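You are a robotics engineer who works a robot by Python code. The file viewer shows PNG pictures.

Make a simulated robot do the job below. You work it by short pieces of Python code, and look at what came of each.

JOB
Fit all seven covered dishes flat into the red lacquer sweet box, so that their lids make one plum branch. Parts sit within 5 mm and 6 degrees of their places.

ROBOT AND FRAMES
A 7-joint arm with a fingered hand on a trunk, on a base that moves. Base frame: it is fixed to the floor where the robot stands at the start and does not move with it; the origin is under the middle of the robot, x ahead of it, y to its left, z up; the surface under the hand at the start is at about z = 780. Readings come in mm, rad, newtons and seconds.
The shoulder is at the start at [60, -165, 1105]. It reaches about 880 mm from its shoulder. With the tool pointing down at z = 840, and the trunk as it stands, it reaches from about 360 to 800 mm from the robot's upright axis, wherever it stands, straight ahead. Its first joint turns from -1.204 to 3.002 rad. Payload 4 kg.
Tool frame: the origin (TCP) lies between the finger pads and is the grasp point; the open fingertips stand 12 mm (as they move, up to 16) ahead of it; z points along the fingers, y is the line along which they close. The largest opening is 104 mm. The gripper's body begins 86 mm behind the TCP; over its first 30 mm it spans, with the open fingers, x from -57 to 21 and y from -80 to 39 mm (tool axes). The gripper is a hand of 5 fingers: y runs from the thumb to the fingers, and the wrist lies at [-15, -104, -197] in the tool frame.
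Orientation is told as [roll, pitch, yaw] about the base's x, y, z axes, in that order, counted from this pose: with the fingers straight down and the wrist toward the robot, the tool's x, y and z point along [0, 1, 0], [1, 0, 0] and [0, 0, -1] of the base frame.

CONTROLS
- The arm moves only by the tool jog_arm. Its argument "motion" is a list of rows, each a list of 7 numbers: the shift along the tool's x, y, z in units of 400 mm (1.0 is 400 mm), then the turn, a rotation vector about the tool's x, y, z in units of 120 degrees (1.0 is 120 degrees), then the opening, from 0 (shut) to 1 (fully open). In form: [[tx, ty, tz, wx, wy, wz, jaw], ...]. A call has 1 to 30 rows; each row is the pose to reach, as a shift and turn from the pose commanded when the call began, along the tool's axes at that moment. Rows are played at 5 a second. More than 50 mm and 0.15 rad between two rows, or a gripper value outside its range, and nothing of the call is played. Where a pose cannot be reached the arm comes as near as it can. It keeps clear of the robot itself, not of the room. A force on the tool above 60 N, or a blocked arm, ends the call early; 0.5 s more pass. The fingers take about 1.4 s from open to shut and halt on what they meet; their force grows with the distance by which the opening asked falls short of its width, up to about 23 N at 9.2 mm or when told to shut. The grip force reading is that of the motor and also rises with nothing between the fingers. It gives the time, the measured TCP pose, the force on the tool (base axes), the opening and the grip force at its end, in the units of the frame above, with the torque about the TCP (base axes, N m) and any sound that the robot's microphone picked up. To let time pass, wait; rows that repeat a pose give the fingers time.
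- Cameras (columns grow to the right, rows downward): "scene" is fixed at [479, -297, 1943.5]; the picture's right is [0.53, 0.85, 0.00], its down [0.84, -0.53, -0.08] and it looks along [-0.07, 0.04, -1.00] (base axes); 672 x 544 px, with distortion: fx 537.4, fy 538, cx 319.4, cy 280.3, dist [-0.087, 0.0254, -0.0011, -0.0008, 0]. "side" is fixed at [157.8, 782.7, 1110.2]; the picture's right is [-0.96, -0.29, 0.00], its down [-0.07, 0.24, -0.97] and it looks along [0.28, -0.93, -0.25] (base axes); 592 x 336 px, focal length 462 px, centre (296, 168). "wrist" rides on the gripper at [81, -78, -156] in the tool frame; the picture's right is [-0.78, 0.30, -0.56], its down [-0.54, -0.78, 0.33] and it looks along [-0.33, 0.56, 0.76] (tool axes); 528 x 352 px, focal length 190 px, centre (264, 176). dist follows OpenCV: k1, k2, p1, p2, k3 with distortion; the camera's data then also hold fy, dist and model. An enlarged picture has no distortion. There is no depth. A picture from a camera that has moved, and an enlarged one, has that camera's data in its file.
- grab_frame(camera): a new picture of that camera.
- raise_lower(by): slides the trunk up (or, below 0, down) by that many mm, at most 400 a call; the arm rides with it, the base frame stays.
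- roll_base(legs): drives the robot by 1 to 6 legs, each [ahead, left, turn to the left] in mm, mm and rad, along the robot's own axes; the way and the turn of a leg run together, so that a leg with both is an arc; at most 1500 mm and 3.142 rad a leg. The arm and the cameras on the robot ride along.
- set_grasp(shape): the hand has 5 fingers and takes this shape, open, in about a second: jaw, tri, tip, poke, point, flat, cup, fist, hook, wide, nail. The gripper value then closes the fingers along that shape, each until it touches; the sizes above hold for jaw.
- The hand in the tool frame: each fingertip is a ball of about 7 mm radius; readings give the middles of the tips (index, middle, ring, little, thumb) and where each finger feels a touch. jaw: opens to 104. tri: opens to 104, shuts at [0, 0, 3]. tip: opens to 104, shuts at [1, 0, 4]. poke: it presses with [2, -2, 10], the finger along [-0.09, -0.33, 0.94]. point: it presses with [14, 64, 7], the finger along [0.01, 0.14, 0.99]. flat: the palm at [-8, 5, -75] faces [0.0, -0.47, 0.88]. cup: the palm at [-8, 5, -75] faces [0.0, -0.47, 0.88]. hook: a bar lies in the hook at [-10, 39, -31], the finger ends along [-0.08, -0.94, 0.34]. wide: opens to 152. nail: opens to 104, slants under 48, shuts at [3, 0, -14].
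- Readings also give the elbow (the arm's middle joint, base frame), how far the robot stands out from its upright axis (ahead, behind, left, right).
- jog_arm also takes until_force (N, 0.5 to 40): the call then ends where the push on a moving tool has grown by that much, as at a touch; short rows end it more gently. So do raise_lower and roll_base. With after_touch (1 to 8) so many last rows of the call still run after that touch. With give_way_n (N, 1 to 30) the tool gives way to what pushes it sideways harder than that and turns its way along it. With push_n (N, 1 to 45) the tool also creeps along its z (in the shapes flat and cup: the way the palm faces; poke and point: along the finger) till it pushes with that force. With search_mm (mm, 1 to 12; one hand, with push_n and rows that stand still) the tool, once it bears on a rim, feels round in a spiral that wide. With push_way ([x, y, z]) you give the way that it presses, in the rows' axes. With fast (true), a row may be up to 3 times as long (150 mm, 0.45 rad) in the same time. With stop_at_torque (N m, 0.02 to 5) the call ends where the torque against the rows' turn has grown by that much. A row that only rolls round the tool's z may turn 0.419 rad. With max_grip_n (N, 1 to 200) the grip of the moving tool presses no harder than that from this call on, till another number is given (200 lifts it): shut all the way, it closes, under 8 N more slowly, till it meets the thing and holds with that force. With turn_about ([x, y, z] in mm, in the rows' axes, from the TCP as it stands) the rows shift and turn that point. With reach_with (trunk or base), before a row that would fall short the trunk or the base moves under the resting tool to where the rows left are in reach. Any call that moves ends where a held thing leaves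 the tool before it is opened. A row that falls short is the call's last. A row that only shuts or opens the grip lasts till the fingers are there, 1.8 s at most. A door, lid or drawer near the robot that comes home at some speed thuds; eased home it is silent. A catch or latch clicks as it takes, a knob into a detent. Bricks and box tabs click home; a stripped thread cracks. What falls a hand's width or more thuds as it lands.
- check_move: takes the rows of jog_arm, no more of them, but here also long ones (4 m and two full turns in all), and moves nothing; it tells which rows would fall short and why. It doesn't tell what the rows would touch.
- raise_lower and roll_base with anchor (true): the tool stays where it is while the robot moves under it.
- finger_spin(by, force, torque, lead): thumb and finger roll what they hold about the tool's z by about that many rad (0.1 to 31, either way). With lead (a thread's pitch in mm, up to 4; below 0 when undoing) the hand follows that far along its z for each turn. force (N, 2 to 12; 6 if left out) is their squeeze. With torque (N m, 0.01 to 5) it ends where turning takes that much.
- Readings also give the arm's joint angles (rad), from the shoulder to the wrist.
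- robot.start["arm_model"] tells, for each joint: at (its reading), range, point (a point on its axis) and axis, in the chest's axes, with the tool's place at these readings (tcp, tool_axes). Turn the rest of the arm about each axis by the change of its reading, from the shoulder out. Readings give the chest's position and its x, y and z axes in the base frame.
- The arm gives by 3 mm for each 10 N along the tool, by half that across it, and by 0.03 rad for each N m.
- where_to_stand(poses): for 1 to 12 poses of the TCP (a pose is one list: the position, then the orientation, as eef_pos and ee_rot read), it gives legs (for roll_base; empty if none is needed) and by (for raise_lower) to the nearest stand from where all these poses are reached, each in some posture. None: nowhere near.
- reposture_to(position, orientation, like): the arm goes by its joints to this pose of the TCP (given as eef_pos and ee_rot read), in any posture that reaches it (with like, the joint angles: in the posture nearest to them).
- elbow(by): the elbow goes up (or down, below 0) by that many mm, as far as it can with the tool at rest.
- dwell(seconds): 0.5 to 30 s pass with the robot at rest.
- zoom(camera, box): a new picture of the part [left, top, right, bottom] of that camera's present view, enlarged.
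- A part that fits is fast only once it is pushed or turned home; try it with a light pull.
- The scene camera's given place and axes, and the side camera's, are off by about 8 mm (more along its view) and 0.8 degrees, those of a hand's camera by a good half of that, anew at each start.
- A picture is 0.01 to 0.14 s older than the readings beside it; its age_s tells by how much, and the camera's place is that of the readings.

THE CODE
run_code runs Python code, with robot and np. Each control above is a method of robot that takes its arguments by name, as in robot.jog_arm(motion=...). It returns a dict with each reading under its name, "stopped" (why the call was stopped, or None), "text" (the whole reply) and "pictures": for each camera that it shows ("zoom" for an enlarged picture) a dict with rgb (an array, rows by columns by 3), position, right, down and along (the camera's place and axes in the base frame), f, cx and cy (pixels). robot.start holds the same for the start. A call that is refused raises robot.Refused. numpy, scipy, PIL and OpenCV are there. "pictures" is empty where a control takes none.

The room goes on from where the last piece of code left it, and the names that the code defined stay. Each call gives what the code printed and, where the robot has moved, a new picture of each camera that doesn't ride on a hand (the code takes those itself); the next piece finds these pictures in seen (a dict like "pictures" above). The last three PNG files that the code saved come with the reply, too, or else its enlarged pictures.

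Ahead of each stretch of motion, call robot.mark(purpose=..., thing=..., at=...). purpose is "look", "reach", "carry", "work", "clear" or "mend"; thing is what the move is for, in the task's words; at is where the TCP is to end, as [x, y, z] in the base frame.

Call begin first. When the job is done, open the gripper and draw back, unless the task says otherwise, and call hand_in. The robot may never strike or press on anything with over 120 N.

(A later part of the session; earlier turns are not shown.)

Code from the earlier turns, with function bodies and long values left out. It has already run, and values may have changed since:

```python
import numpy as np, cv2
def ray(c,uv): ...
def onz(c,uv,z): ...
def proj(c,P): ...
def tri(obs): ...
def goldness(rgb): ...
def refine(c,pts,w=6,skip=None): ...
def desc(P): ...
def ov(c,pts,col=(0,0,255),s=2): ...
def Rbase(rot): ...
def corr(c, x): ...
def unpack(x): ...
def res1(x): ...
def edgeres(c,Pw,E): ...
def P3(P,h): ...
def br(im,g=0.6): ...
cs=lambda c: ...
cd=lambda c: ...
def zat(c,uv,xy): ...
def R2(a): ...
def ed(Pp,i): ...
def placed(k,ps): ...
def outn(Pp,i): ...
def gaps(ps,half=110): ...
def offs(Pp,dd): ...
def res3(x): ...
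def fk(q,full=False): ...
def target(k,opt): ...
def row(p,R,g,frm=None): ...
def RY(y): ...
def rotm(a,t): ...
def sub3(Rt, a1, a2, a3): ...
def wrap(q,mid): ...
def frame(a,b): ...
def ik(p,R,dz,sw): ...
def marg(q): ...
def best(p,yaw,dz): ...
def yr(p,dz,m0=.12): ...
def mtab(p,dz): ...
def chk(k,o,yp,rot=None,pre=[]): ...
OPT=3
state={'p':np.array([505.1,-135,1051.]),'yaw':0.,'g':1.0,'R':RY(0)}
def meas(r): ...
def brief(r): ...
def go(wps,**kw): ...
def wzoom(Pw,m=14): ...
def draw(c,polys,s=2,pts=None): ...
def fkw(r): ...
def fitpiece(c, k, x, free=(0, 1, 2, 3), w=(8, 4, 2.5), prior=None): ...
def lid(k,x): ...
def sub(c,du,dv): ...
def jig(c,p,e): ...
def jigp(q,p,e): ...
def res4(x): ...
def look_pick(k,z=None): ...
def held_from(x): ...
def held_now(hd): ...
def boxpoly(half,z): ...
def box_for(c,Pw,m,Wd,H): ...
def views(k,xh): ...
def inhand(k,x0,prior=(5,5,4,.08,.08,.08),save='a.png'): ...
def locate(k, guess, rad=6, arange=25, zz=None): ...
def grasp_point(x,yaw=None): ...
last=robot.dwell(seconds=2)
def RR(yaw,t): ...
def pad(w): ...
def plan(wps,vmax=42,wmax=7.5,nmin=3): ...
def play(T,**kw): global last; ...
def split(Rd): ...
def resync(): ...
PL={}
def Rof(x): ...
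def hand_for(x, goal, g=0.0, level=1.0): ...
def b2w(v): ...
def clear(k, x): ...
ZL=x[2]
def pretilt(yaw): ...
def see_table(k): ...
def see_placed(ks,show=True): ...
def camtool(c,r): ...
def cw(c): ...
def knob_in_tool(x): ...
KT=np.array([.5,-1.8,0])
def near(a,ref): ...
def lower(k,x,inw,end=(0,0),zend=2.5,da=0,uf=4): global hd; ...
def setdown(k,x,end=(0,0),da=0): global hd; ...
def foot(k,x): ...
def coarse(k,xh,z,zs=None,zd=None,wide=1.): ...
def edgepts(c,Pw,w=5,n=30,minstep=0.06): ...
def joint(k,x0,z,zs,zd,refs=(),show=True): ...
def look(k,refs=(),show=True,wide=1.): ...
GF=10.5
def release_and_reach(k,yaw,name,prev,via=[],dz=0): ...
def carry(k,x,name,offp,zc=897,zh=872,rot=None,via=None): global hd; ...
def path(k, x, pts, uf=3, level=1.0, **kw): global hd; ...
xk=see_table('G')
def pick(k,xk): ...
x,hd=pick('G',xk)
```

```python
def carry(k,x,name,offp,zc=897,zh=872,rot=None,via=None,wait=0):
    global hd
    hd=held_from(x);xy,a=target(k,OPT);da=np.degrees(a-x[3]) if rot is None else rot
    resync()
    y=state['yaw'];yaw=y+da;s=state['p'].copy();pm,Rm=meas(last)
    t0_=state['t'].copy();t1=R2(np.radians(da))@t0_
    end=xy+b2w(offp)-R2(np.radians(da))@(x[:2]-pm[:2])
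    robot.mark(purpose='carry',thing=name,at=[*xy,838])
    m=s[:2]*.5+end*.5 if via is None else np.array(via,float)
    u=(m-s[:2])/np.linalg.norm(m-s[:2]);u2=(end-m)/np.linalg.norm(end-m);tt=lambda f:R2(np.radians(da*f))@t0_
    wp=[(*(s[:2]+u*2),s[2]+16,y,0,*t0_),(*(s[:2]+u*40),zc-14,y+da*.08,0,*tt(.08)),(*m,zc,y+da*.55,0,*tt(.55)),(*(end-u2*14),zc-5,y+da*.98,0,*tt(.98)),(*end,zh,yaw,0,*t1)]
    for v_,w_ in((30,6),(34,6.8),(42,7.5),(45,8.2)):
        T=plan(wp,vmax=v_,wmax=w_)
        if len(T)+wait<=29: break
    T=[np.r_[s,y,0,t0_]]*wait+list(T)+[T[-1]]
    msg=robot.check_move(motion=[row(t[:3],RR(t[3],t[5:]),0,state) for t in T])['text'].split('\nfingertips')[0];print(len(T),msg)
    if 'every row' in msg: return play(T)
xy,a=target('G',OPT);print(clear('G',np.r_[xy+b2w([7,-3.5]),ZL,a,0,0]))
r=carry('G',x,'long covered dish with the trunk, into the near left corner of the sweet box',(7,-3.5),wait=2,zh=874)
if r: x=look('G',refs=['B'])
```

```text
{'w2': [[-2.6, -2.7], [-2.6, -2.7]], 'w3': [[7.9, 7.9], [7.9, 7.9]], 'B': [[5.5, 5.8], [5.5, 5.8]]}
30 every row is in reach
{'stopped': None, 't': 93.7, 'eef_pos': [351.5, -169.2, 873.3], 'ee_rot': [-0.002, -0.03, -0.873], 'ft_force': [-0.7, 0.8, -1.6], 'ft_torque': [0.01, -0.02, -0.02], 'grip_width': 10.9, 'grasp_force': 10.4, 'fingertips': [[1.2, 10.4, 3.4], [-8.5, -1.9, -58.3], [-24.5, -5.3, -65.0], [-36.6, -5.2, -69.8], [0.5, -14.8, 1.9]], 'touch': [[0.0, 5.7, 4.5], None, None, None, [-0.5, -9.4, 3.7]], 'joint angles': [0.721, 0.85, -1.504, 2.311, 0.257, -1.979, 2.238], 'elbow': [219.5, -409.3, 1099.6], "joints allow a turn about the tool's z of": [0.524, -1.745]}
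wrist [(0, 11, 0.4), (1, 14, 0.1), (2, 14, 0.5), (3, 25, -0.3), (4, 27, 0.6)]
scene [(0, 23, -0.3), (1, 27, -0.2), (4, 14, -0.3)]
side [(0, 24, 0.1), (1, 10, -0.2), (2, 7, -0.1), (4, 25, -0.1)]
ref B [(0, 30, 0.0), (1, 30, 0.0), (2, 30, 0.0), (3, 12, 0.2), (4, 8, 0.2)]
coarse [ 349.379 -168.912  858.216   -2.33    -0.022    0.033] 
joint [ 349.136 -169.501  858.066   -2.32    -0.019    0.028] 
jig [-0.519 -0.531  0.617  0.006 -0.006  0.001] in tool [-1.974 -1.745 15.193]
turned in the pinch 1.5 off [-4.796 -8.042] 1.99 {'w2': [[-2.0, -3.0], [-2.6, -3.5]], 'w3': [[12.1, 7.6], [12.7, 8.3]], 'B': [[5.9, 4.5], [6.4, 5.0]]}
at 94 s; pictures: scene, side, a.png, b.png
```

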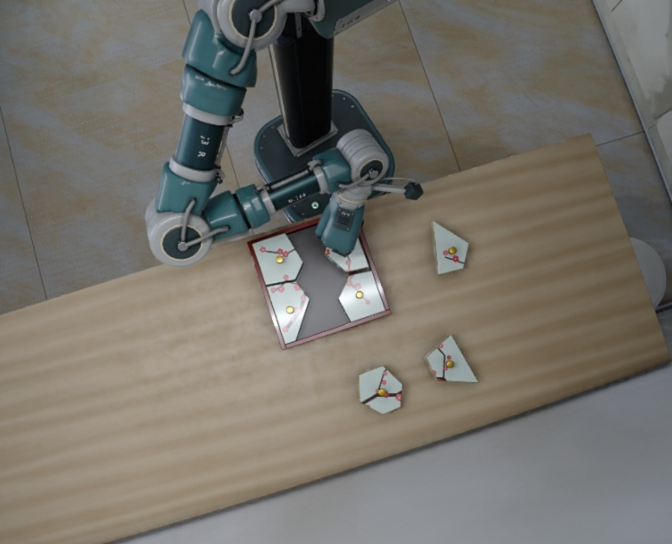

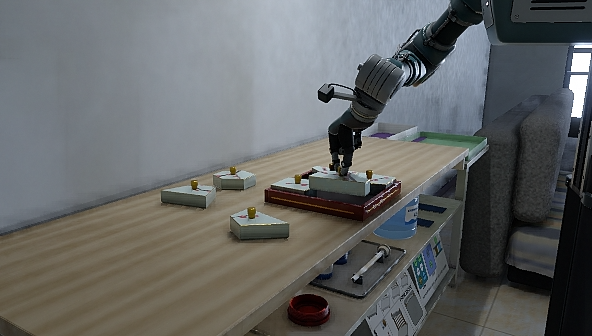

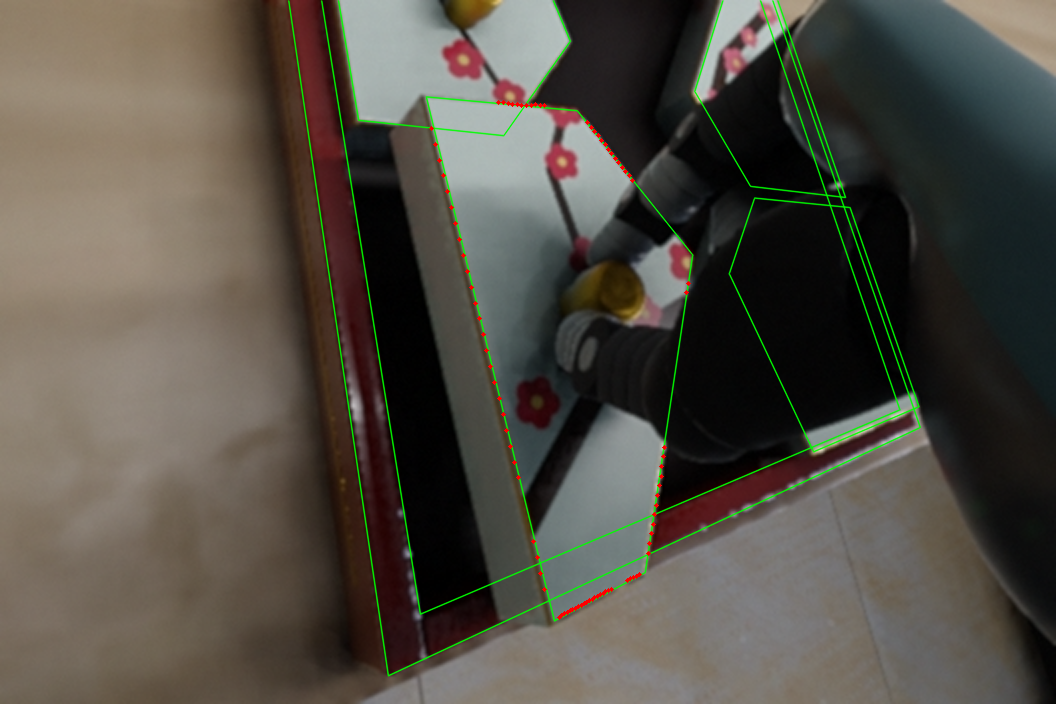

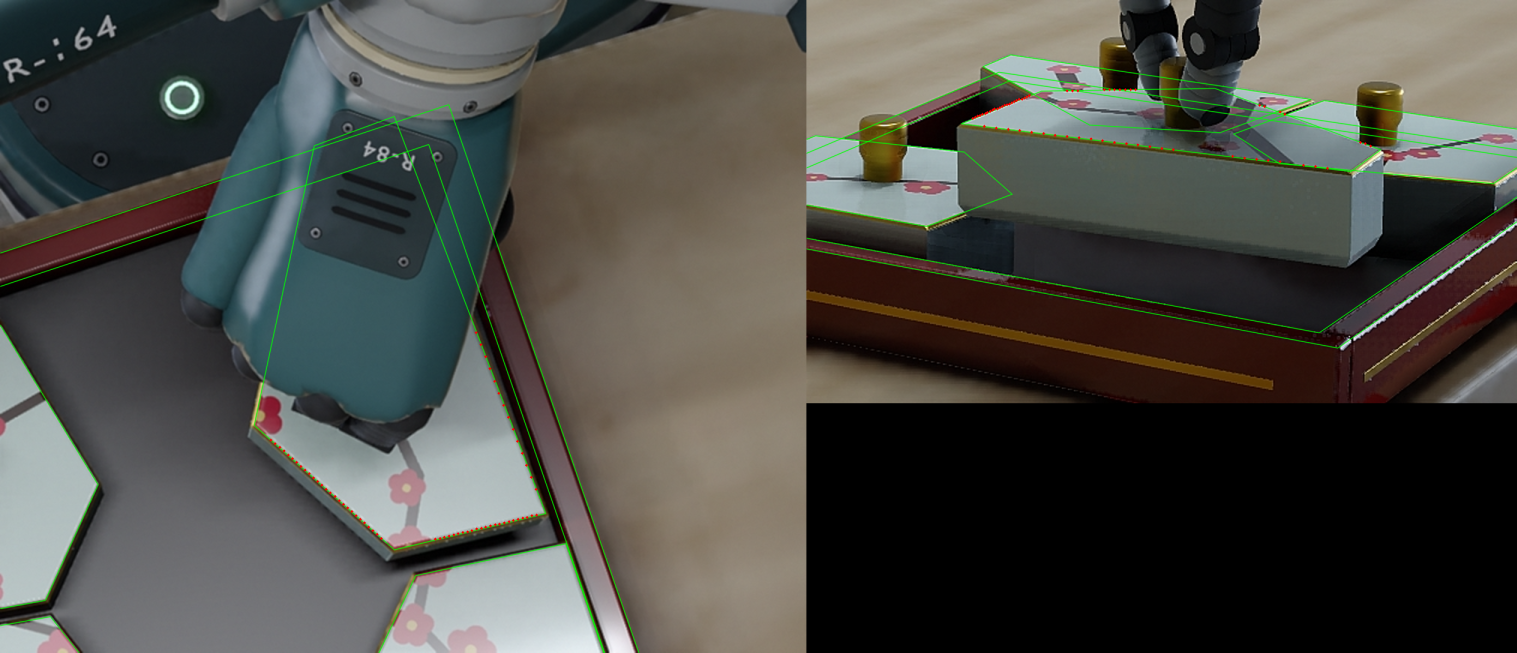

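```python
def path(k,x,pts,uf=3,level=1.,**kw):
    global hd
    hd=held_from(x);xy,a=target(k,OPT);a=near(a,x[3])
    T=[hand_for(x,(*(xy+b2w(p[:2])),p[2],a+(np.radians(p[3]) if len(p)>3 else 0)),level=level) for p in pts]
    msg=robot.check_move(motion=[row(t[:3],RR(t[3],t[5:]),0,state) for t in T])['text'].split('\nfingertips')[0];print(msg)
    if 'every row' in msg: return play(T,until_force=uf,**kw)
r=path('G',x,[(7,-2.5,857),(7,-2.5,852.5),(7,-2.2,848),(7,-.3,845),(7,1.2,844.5),(7,1.2,844.5)])
if r: x=look('G',refs=['B']);print(foot('G',x))
```

```text
every row is in reach
{'stopped': None, 't': 95.1, 'eef_pos': [355.9, -168.9, 858.2], 'ee_rot': [0.031, -0.032, -0.915], 'ft_force': [-0.7, 0.3, -1.7], 'ft_torque': [0.0, -0.02, -0.01], 'grip_width': 11.0, 'grasp_force': 10.3, 'fingertips': [[0.5, 11.0, 4.1], [-8.5, -1.9, -58.3], [-24.5, -5.3, -65.0], [-36.6, -5.2, -69.8], [-0.5, -13.6, 3.5]], 'touch': [[0.1, 6.3, 3.5], None, None, None, [-0.4, -8.5, 2.5]], 'joint angles': [0.689, 0.84, -1.499, 2.272, 0.223, -1.95, 2.281], 'elbow': [212.7, -405.3, 1089.8], "joints allow a turn about the tool's z of": [0.524, -1.92]}
wrist [(1, 15, 0.2), (2, 14, 0.3), (3, 25, -0.2), (4, 27, 0.4)]
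scene [(0, 23, -0.4), (1, 27, -0.0), (4, 16, -0.2)]
side [(0, 22, 0.1), (1, 18, 0.0), (2, 28, -0.3), (3, 11, -0.3), (4, 25, 0.1)]
ref B [(0, 30, 0.0), (1, 30, -0.2), (2, 30, 0.1), (3, 17, -0.1)]
coarse [ 353.778 -166.971  844.956   -2.374    0.013    0.006] 
joint [ 353.444 -167.415  844.828   -2.368    0.008    0.014] 
jig [-1.106  0.518  1.545  0.002 -0.008  0.002] in tool [-1.453 -3.101 13.241]
turned in the pinch -0.4 off [-0.489 -5.956] -0.72 {'w2': [[1.8, 2.1], [1.4, 1.7]], 'w3': [[6.0, 7.6], [5.9, 7.5]], 'B': [[0.8, 1.7], [1.2, 2.1]]}
[[-102.55    20.536  815.458]
 [ -55.534   14.285  815.356]
 [ -29.856  -35.972  816.026]
 [ -77.559 -108.634  817.354]
 [-104.14  -108.35   817.462]]
at 95 s; pictures: scene, side, a.png, b.png
```

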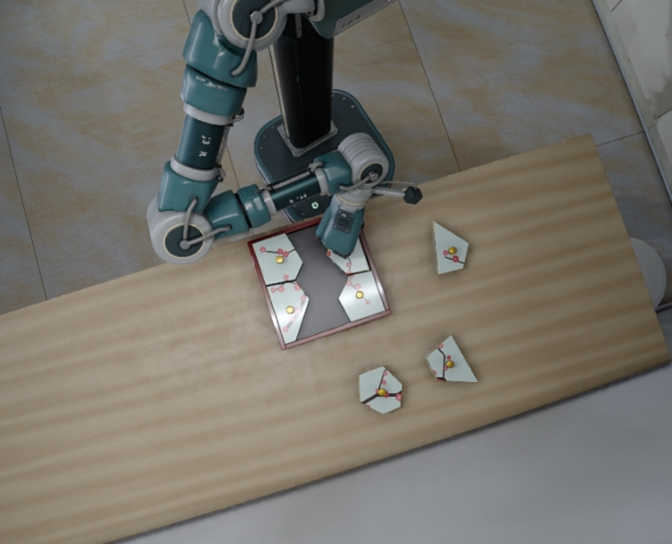

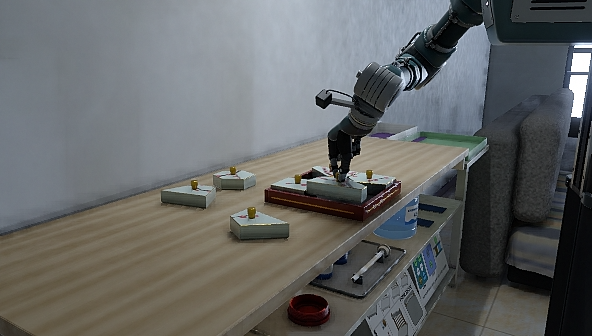

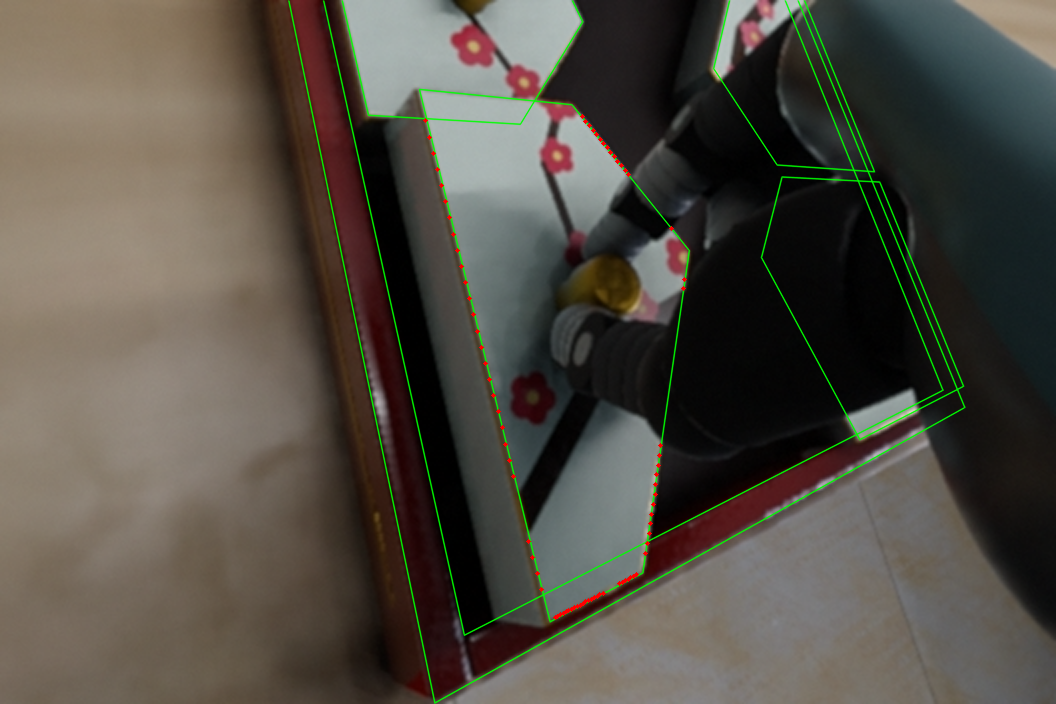

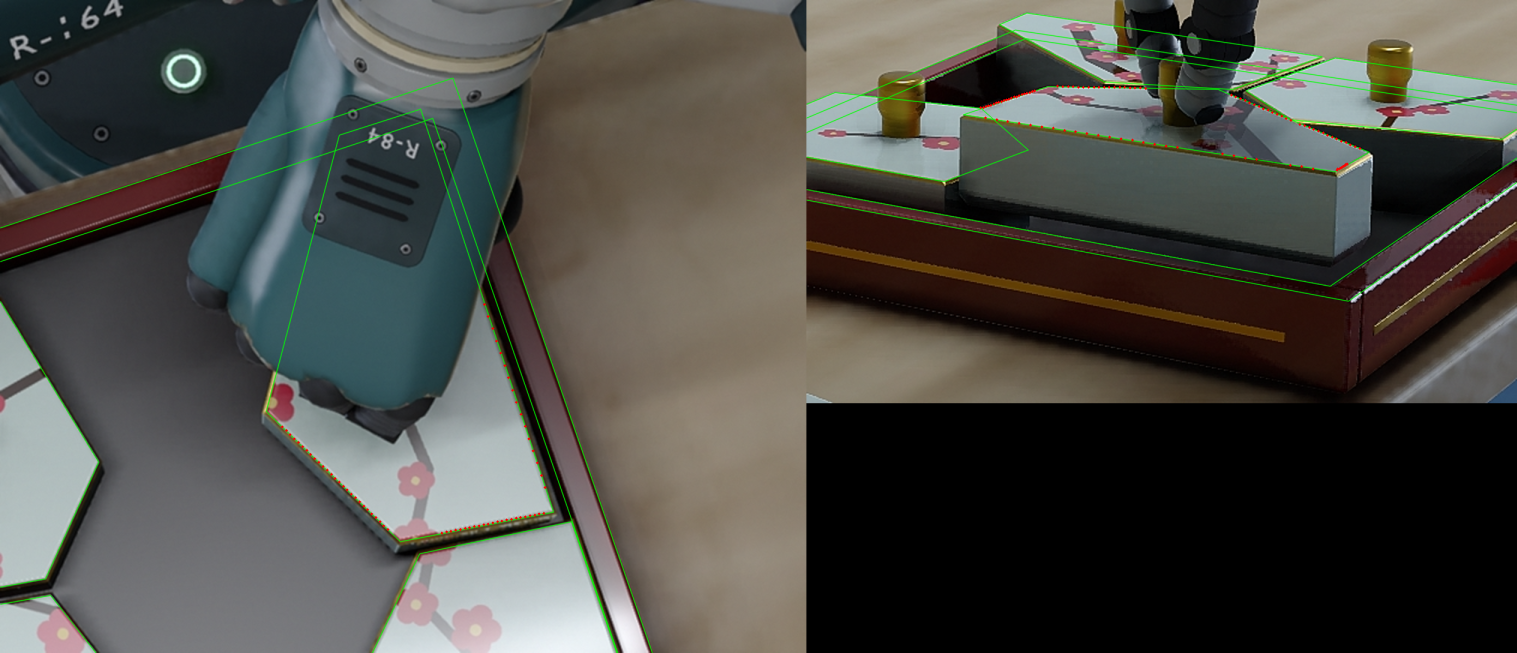

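```python
r=path('G',x,[(6.5,1.9,844.3),(6.5,1.9,842),(6.5,1.9,839),(6.3,1.7,835),(5.2,1.2,831),(3.4,.7,827.5),(2,.5,826),(2,.5,826)],uf=2.5)
if r: x=look('G',refs=['B']);print(foot('G',x))
```

```text
every row is in reach
{'stopped': None, 't': 96.9, 'eef_pos': [355.3, -165.0, 841.5], 'ee_rot': [0.039, -0.049, -0.899], 'ft_force': [-0.3, 0.1, -1.5], 'ft_torque': [-0.03, -0.05, 0.0], 'grip_width': 11.0, 'grasp_force': 10.5, 'fingertips': [[0.5, 11.0, 4.1], [-8.5, -1.9, -58.3], [-24.5, -5.3, -65.0], [-36.6, -5.2, -69.8], [-0.5, -13.6, 3.5]], 'touch': [[0.1, 6.1, 3.6], None, None, None, [-1.6, -9.1, 3.1]], 'joint angles': [0.665, 0.817, -1.529, 2.225, 0.162, -1.922, 2.288], 'elbow': [212.7, -396.8, 1081.7], "joints allow a turn about the tool's z of": [0.524, -2.094]}
wrist [(0, 25, 0.2), (1, 15, 0.3), (2, 14, 0.3), (3, 13, 0.0), (4, 27, 0.5)]
scene [(0, 24, 0.8), (1, 27, -0.1), (4, 16, 0.3)]
side [(0, 8, -0.2), (1, 16, -0.2), (2, 28, 0.4), (3, 10, 1.3), (4, 25, -0.7)]
ref B [(0, 30, -0.2), (1, 30, -0.2), (2, 29, 0.1), (3, 20, -0.3), (4, 25, 0.2)]
coarse [ 353.113 -164.624  825.886   -2.341    0.004   -0.015] 
joint [ 353.609 -164.663  825.941   -2.344   -0.01    -0.007] 
jig [ 0.071 -0.258 -0.113  0.001 -0.006 -0.001] in tool [-1.717 -2.077 15.421]
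turned in the pinch 0.4 off [-0.323 -3.205] 0.62 {'w2': [[1.3, 0.9], [1.5, 1.2]], 'w3': [[4.8, 3.4], [5.0, 3.6]], 'B': [[2.4, 2.2], [2.2, 1.9]]}
[[-106.397   20.094  797.78 ]
 [ -59.25    14.941  798.126]
 [ -32.406  -34.707  797.891]
 [ -78.398 -108.468  796.823]
 [-104.978 -108.804  796.598]]
at 97 s; pictures: scene, side, a.png, b.png
```

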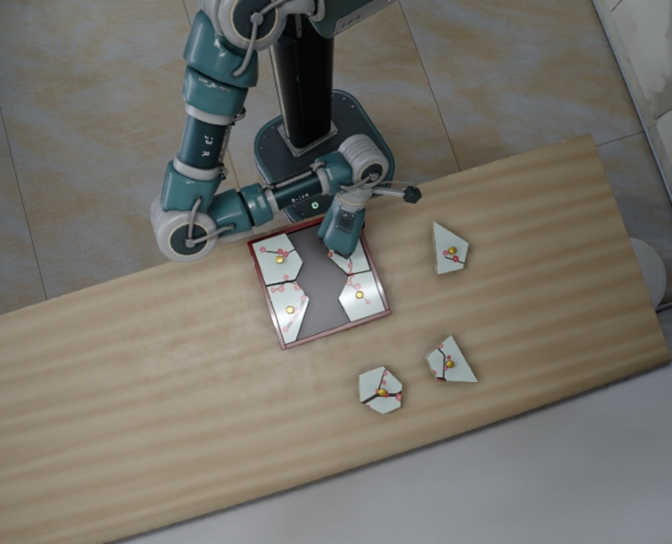

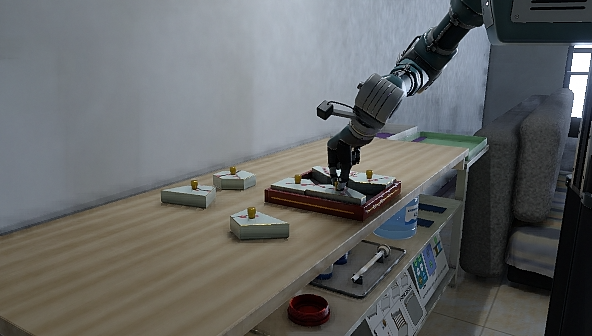

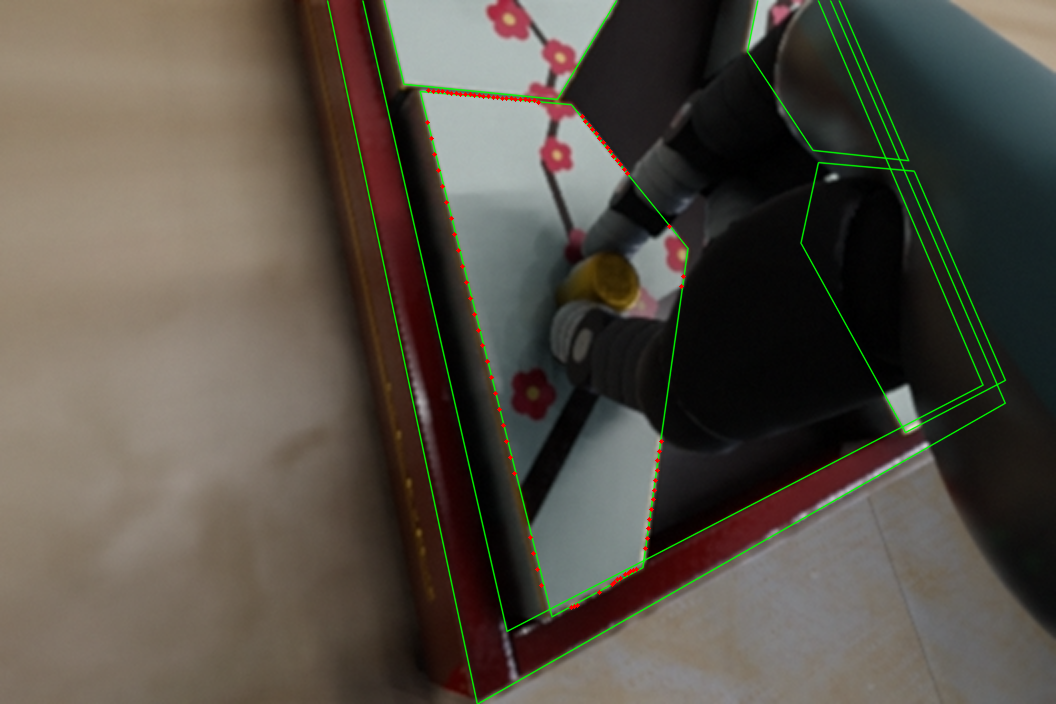

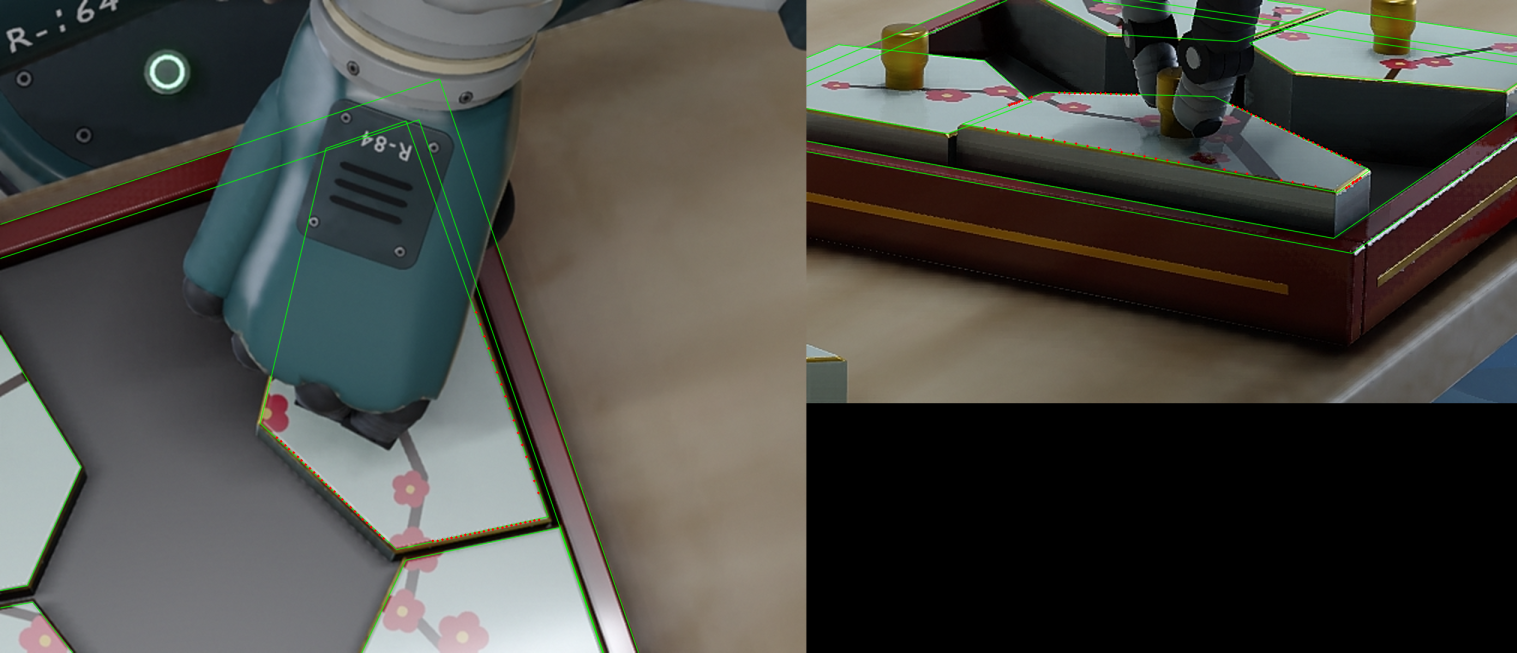

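```python
r=path('G',x,[(1.3,0,825.8),(-.7,-.4,825.4),(-.7,-.4,824.8),(-.7,-.4,ZL+.5),(-.7,-.4,ZL-.9)],uf=3.5,level=.7)
if r: x=look('G',refs=['B']);print(foot('G',x))
```

```text
every row is in reach
{'stopped': None, 't': 98.2, 'eef_pos': [356.7, -161.4, 838.0], 'ee_rot': [0.036, -0.039, -0.911], 'ft_force': [0.8, -0.5, 0.9], 'ft_torque': [-0.01, -0.04, -0.02], 'grip_width': 11.1, 'grasp_force': 11.0, 'fingertips': [[0.5, 11.0, 4.1], [-8.5, -1.9, -58.3], [-24.5, -5.3, -65.0], [-36.6, -5.2, -69.8], [-0.5, -13.6, 3.5]], 'touch': [[-0.2, 7.0, 3.6], None, None, None, [-1.2, -9.4, 2.1]], 'joint angles': [0.658, 0.801, -1.52, 2.21, 0.171, -1.923, 2.292], 'elbow': [216.4, -395.0, 1079.7], "joints allow a turn about the tool's z of": [0.524, -2.094]}
wrist [(0, 25, 0.6), (1, 14, 0.1), (2, 14, 0.4), (3, 10, -0.1), (4, 27, 0.3)]
scene [(0, 23, -0.3), (1, 27, -0.1), (4, 16, -0.2)]
side [(0, 23, -0.2), (1, 17, -0.0), (2, 28, -0.2), (3, 8, -0.2), (4, 25, 0.0)]
ref B [(0, 30, -0.1), (1, 30, -0.2), (2, 30, 0.1), (3, 20, -0.2), (4, 24, 0.3)]
coarse [ 354.512 -160.611  823.575   -2.352   -0.006    0.004] 
joint [ 354.358 -160.525  823.348   -2.356   -0.005    0.004] 
jig [-1.114  0.411  0.109  0.    -0.006  0.   ] in tool [-1.837 -2.696 14.501]
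turned in the pinch 0.0 off [0.426 0.934] -0.06 {'w2': [[1.1, 1.1], [1.0, 1.0]], 'w3': [[-0.2, -0.1], [-0.1, 0.1]], 'B': [[2.7, 3.0], [2.7, 3.1]]}
[[-109.93    19.871  794.483]
 [ -62.846   14.166  794.757]
 [ -36.589  -35.794  795.061]
 [ -83.45  -109.014  795.043]
 [-110.033 -109.04   794.899]]
at 98 s; pictures: scene, side, a.png, b.png
```

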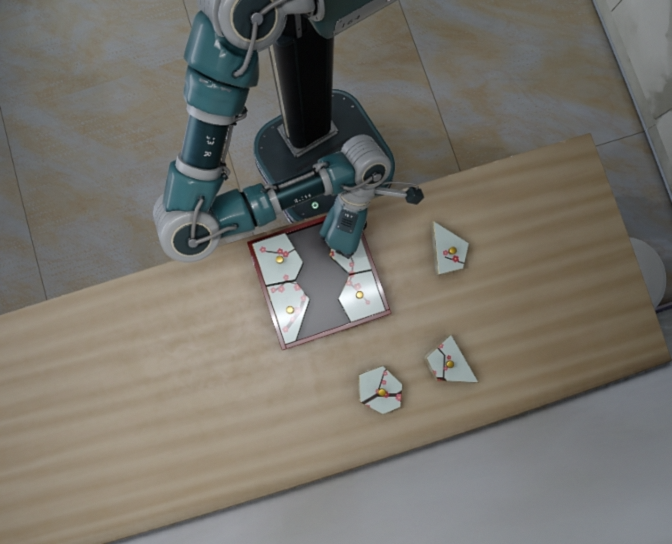

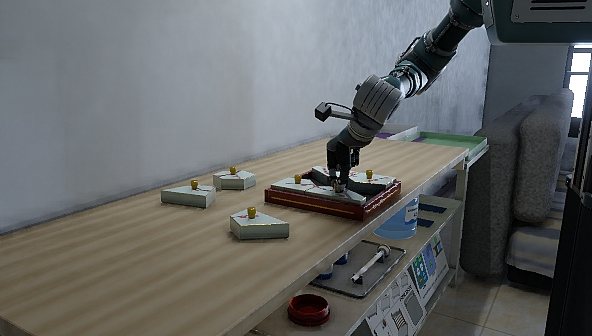

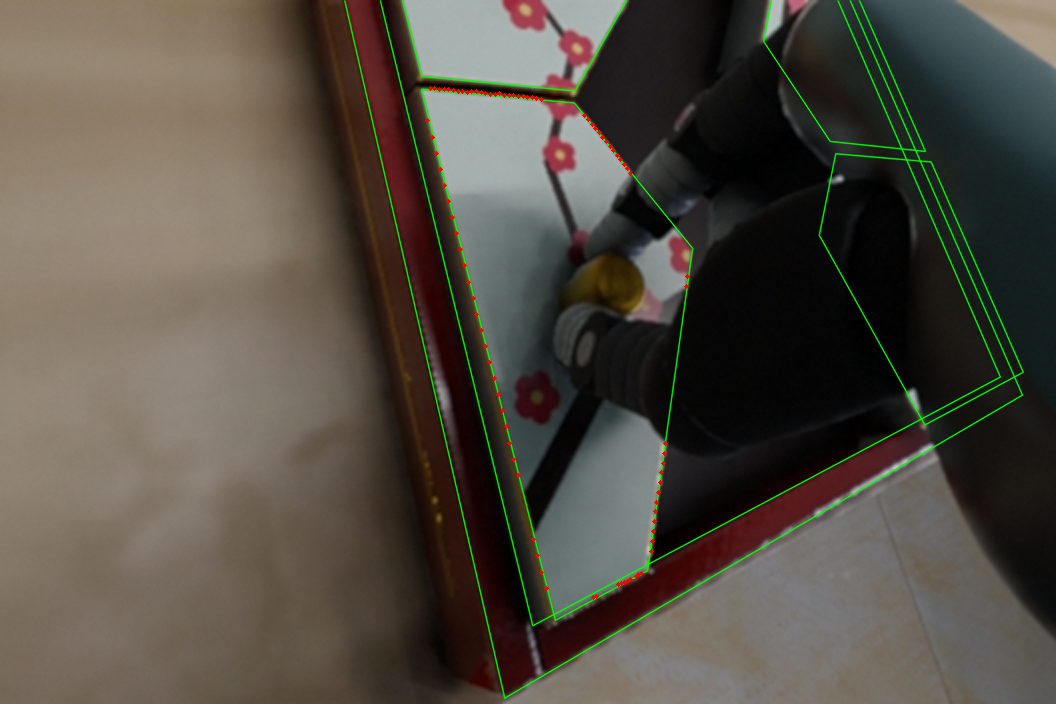

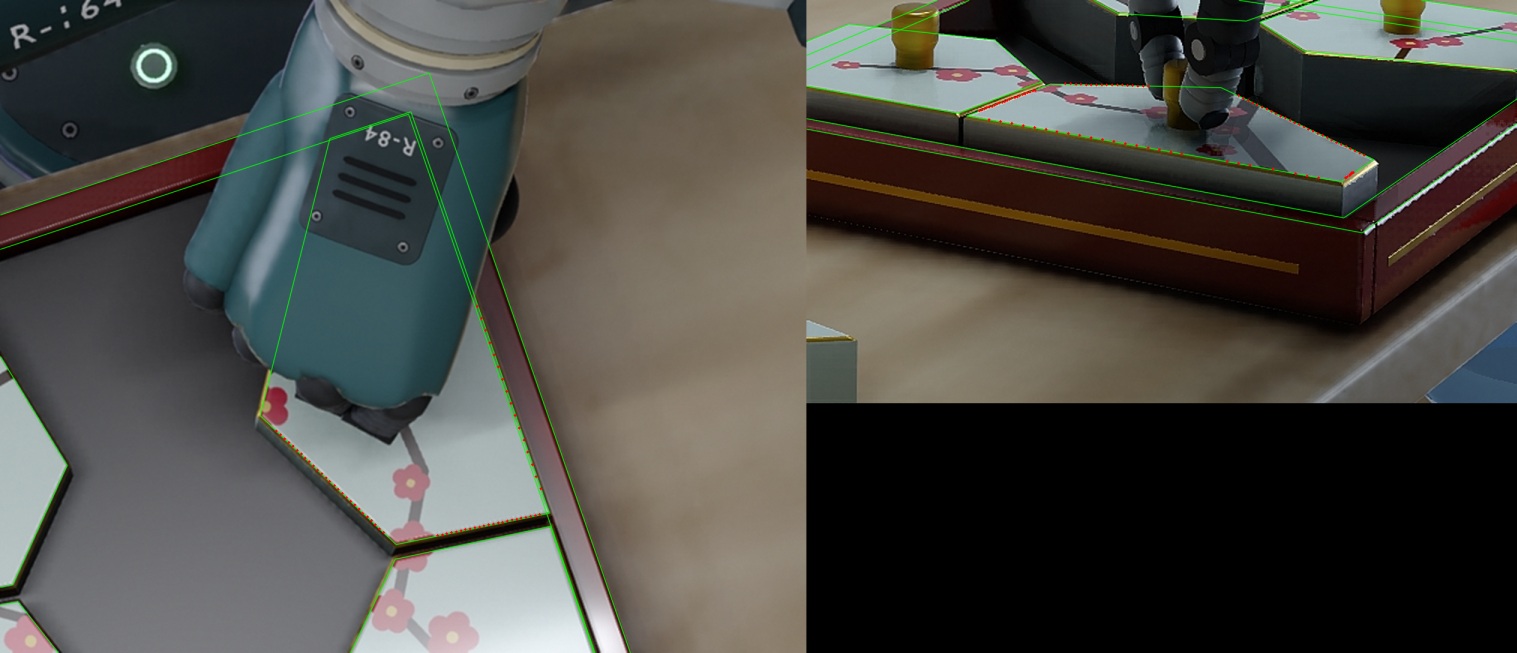

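```python
PL['G']=x.copy();PL['G'][2]=ZL;PL['G'][4:]=0
resync()
for yy in(0,8): print(yy,chk('E',OPT,yy))
r=release_and_reach('E',2,'four-sided covered dish with the short twig','long covered dish with the trunk',dz=.3)
xk=see_table('E');see_placed(['A','B','F','G'])
```

```text
0 every row is in reach
8 every row is in reach
{'stopped': None, 't': 99.7, 'eef_pos': [356.2, -161.2, 836.5], 'ee_rot': [0.036, -0.041, -0.91], 'ft_force': [0.2, 0.2, -0.3], 'ft_torque': [0.03, 0.01, 0.03], 'grip_width': 32.4, 'grasp_force': 0.1, 'fingertips': [[0.8, 23.4, 3.9], [-9.0, -3.8, -50.3], [-25.4, -7.5, -56.9], [-37.6, -8.8, -64.3], [-0.1, -23.8, 3.0]], 'joint angles': [0.656, 0.801, -1.52, 2.206, 0.171, -1.918, 2.29], 'elbow': [216.4, -395.0, 1079.7], "joints allow a turn about the tool's z of": [0.524, -2.094]}
11 every row is in reach
{'stopped': None, 't': 102.3, 'eef_pos': [478.9, 18.7, 846.3], 'ee_rot': [-0.002, -0.031, 0.037], 'ft_force': [0.6, 0.2, 1.1], 'ft_torque': [-0.01, 0.04, -0.01], 'grip_width': 36.8, 'grasp_force': 0.1, 'fingertips': [[-0.2, 25.6, 3.6], [-9.0, -2.6, -46.9], [-24.9, -7.0, -54.9], [-35.3, -7.4, -62.8], [-0.3, -27.1, 3.5]], 'joint angles': [0.981, 0.492, -1.646, 1.881, 0.271, -1.356, 1.553], 'elbow': [316.6, -306.2, 1103.6], "joints allow a turn about the tool's z of": [1.745, -1.222]}
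dish [479.08   17.7   810.443  -0.001   0.      0.001] in tool [-0.935 -0.969 35.846] [(0, 30, -0.0, 0.1), (1, 28, 0.0, 0.4), (2, 28, -0.1, 0.2), (3, 19, -0.0, 0.2)]
A [ 406.774 -334.942  822.95     1.236   -0.001    0.   ] off [ 0.7 -0.3] -0.3 edges 5 4
B [ 455.458 -197.87   823.045   -0.645   -0.001    0.001] off [ 0.7 -0.3] -0.0 edges 5 5
F [ 307.324 -299.342  823.061    0.808    0.001    0.001] off [-1.  -0.1] 0.1 edges 2 5
G [ 354.12  -160.717  823.107   -2.356   -0.002    0.002] off [0.2 0.7] -0.0 edges 3 5
  A {'w0': [0.1, 0.2], 'w1': [0.4, 1.0], 'F': [3.5, 4.1]}
  B {'w0': [-0.2, 0.1], 'w3': [0.9, 0.9], 'G': [3.2, 2.8]}
  F {'w1': [0.6, 0.3], 'w2': [-0.0, -0.2], 'A': [4.1, 3.5]}
  G {'w2': [0.9, 0.9], 'w3': [0.1, 0.1], 'B': [2.8, 3.2]}
at 102 s; pictures: scene, side, a.png, b.png
```

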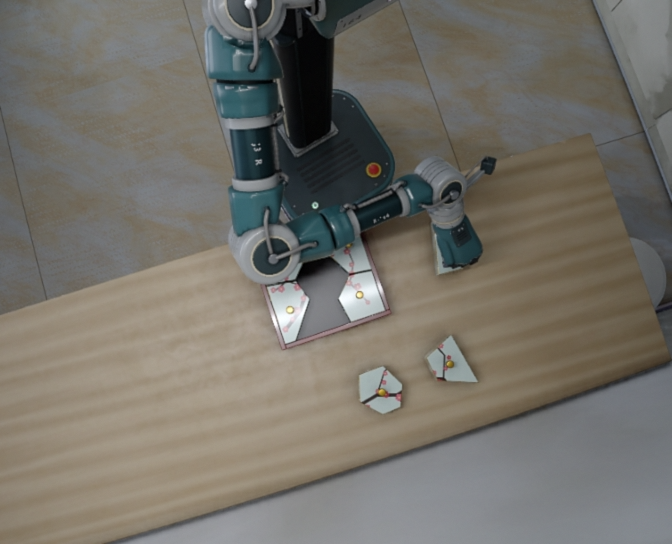

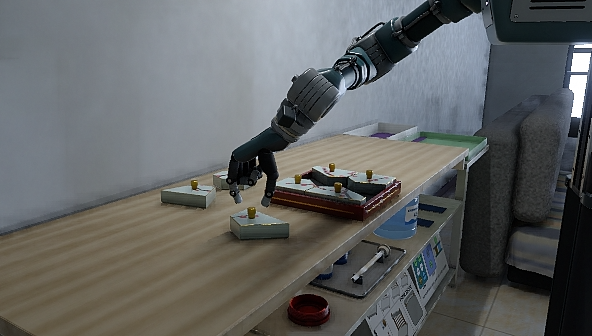

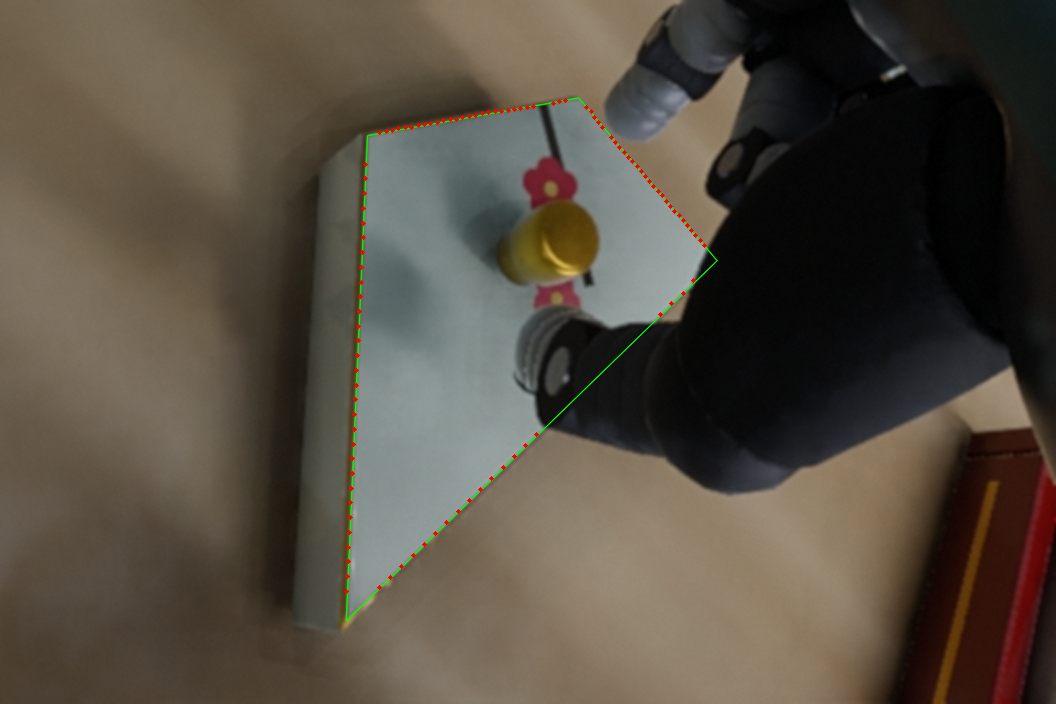

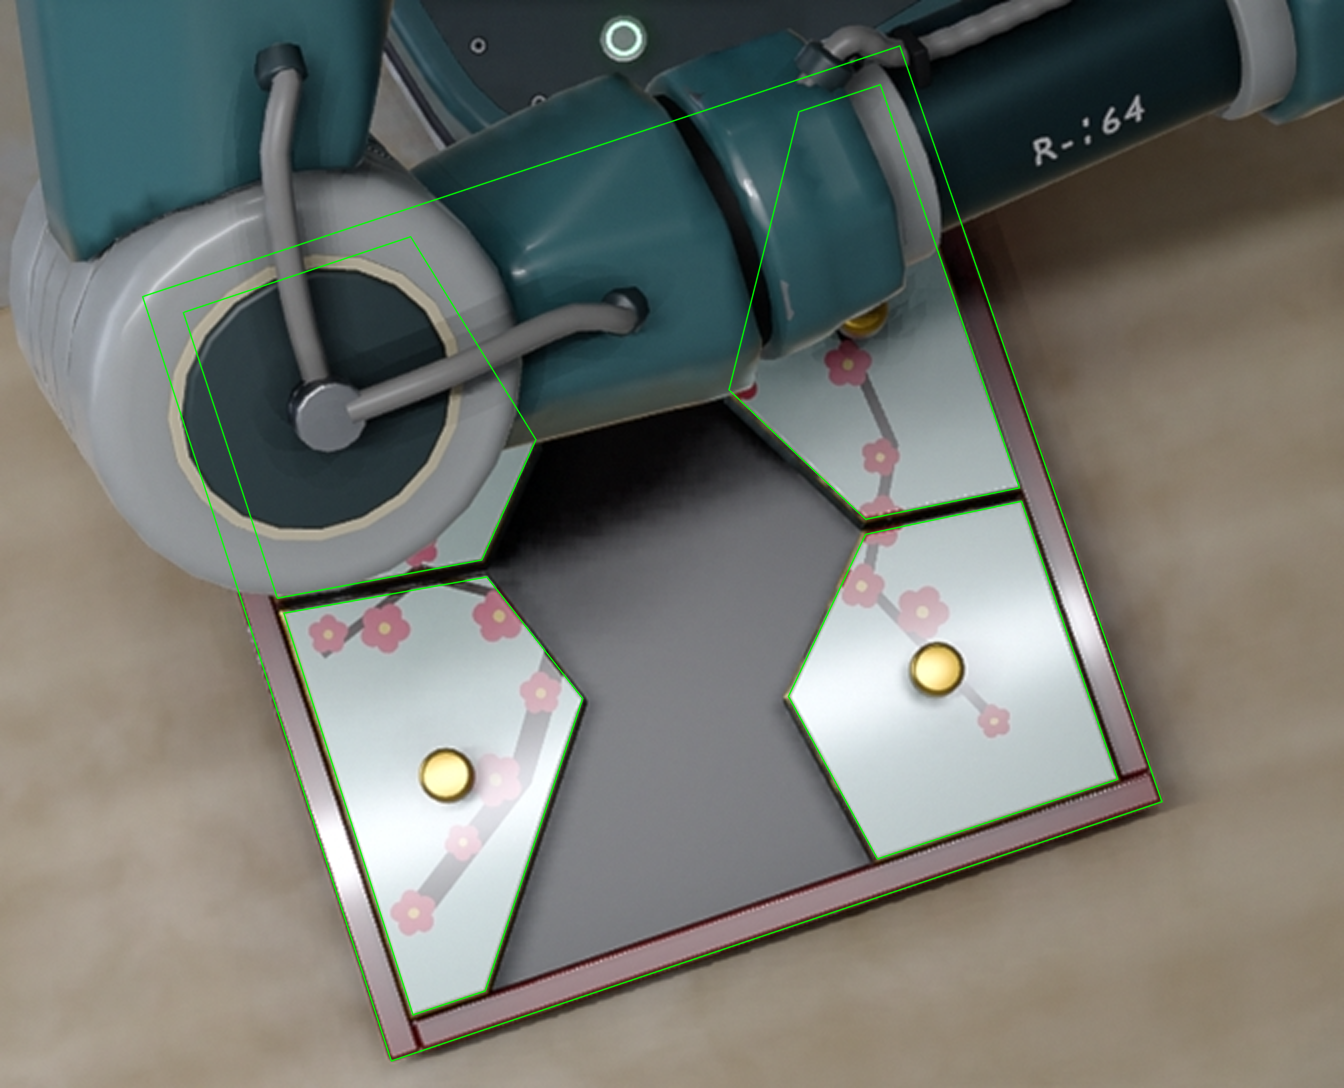

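```python
resync()
x,hd=pick('E',xk)
xy,a=target('E',OPT)
for o in[(2.5,10),(1.8,7),(0,0),(-.6,-3),(-.8,-4),(-1,-5)]: print(o,{a_:b[0] for a_,b in clear('E',np.r_[xy+b2w(o),ZL,a,0,0]).items()})
```

```text
grasp at [480.897  17.267 825.343]
{'stopped': None, 't': 103.6, 'eef_pos': [481.0, 17.1, 825.7], 'ee_rot': [0.003, -0.042, 0.037], 'ft_force': [0.1, 0.4, 0.4], 'ft_torque': [0.02, 0.02, 0.0], 'grip_width': 25.8, 'grasp_force': 0.0, 'fingertips': [[0.0, 21.8, 5.0], [-8.7, -3.9, -46.7], [-25.2, -7.2, -56.1], [-35.3, -7.4, -62.8], [-0.6, -21.9, 3.4]], 'joint angles': [0.944, 0.487, -1.656, 1.833, 0.218, -1.309, 1.567], 'elbow': [307.6, -307.1, 1093.1], "joints allow a turn about the tool's z of": [1.745, -1.222]}
dish [479.161  17.364 810.663  -0.002   0.      0.001] in tool [ 0.287 -2.458 14.948] [(0, 30, 0.0, 0.1), (1, 25, -0.0, 0.4), (3, 17, 0.0, 0.1)]
knob [ 0.316 -1.988  3.958] [-0.184 -0.188  0.258]
{'stopped': None, 't': 105.1, 'eef_pos': [480.9, 17.1, 825.7], 'ee_rot': [0.003, -0.042, 0.037], 'ft_force': [0.3, 0.7, 0.1], 'mean force': [-0.07, -0.25, -0.11], 'ft_torque': [0.02, -0.01, -0.04], 'grip_width': 8.5, 'grasp_force': 4.6, 'fingertips': [[2.4, 11.0, 4.6], [-9.1, -3.4, -52.5], [-24.5, -6.8, -60.5], [-36.3, -8.2, -66.5], [0.1, -14.6, 2.1]], 'touch': [[1.1, 6.2, 4.0], None, None, None, [0.3, -9.3, 3.4]], 'joint angles': [0.944, 0.487, -1.656, 1.833, 0.218, -1.311, 1.567], 'elbow': [309.1, -306.9, 1095.4], "joints allow a turn about the tool's z of": [1.745, -1.222]}
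dish [479.264  17.538 810.722   0.018   0.001   0.002] in tool [ 0.453 -2.247 14.898] [(0, 30, -0.0, 0.1), (1, 27, 0.0, 0.3), (2, 7, -0.0, 0.1), (3, 20, 0.0, 0.1)]
knob [ 0.475 -1.763  3.908]
(2.5, 10) {'w0': [-9.1, -9.1], 'B': [6.0, 6.0], 'A': [6.0, 5.5]}
(1.8, 7) {'w0': [-6.1, -6.1], 'B': [4.8, 4.8], 'A': [4.8, 4.3]}
(0, 0) {'w0': [0.9, 0.9], 'B': [1.8, 1.8], 'A': [2.0, 1.5]}
(-0.6, -3) {'w0': [3.9, 3.9], 'B': [0.7, 0.7], 'A': [0.7, 0.2]}
(-0.8, -4) {'w0': [4.9, 4.9], 'B': [0.3, 0.3], 'A': [0.3, -0.2]}
(-1, -5) {'w0': [5.9, 5.9], 'B': [-0.0, -0.1], 'A': [-0.2, -0.7]}
at 105 s; pictures: scene, side, a.png
```

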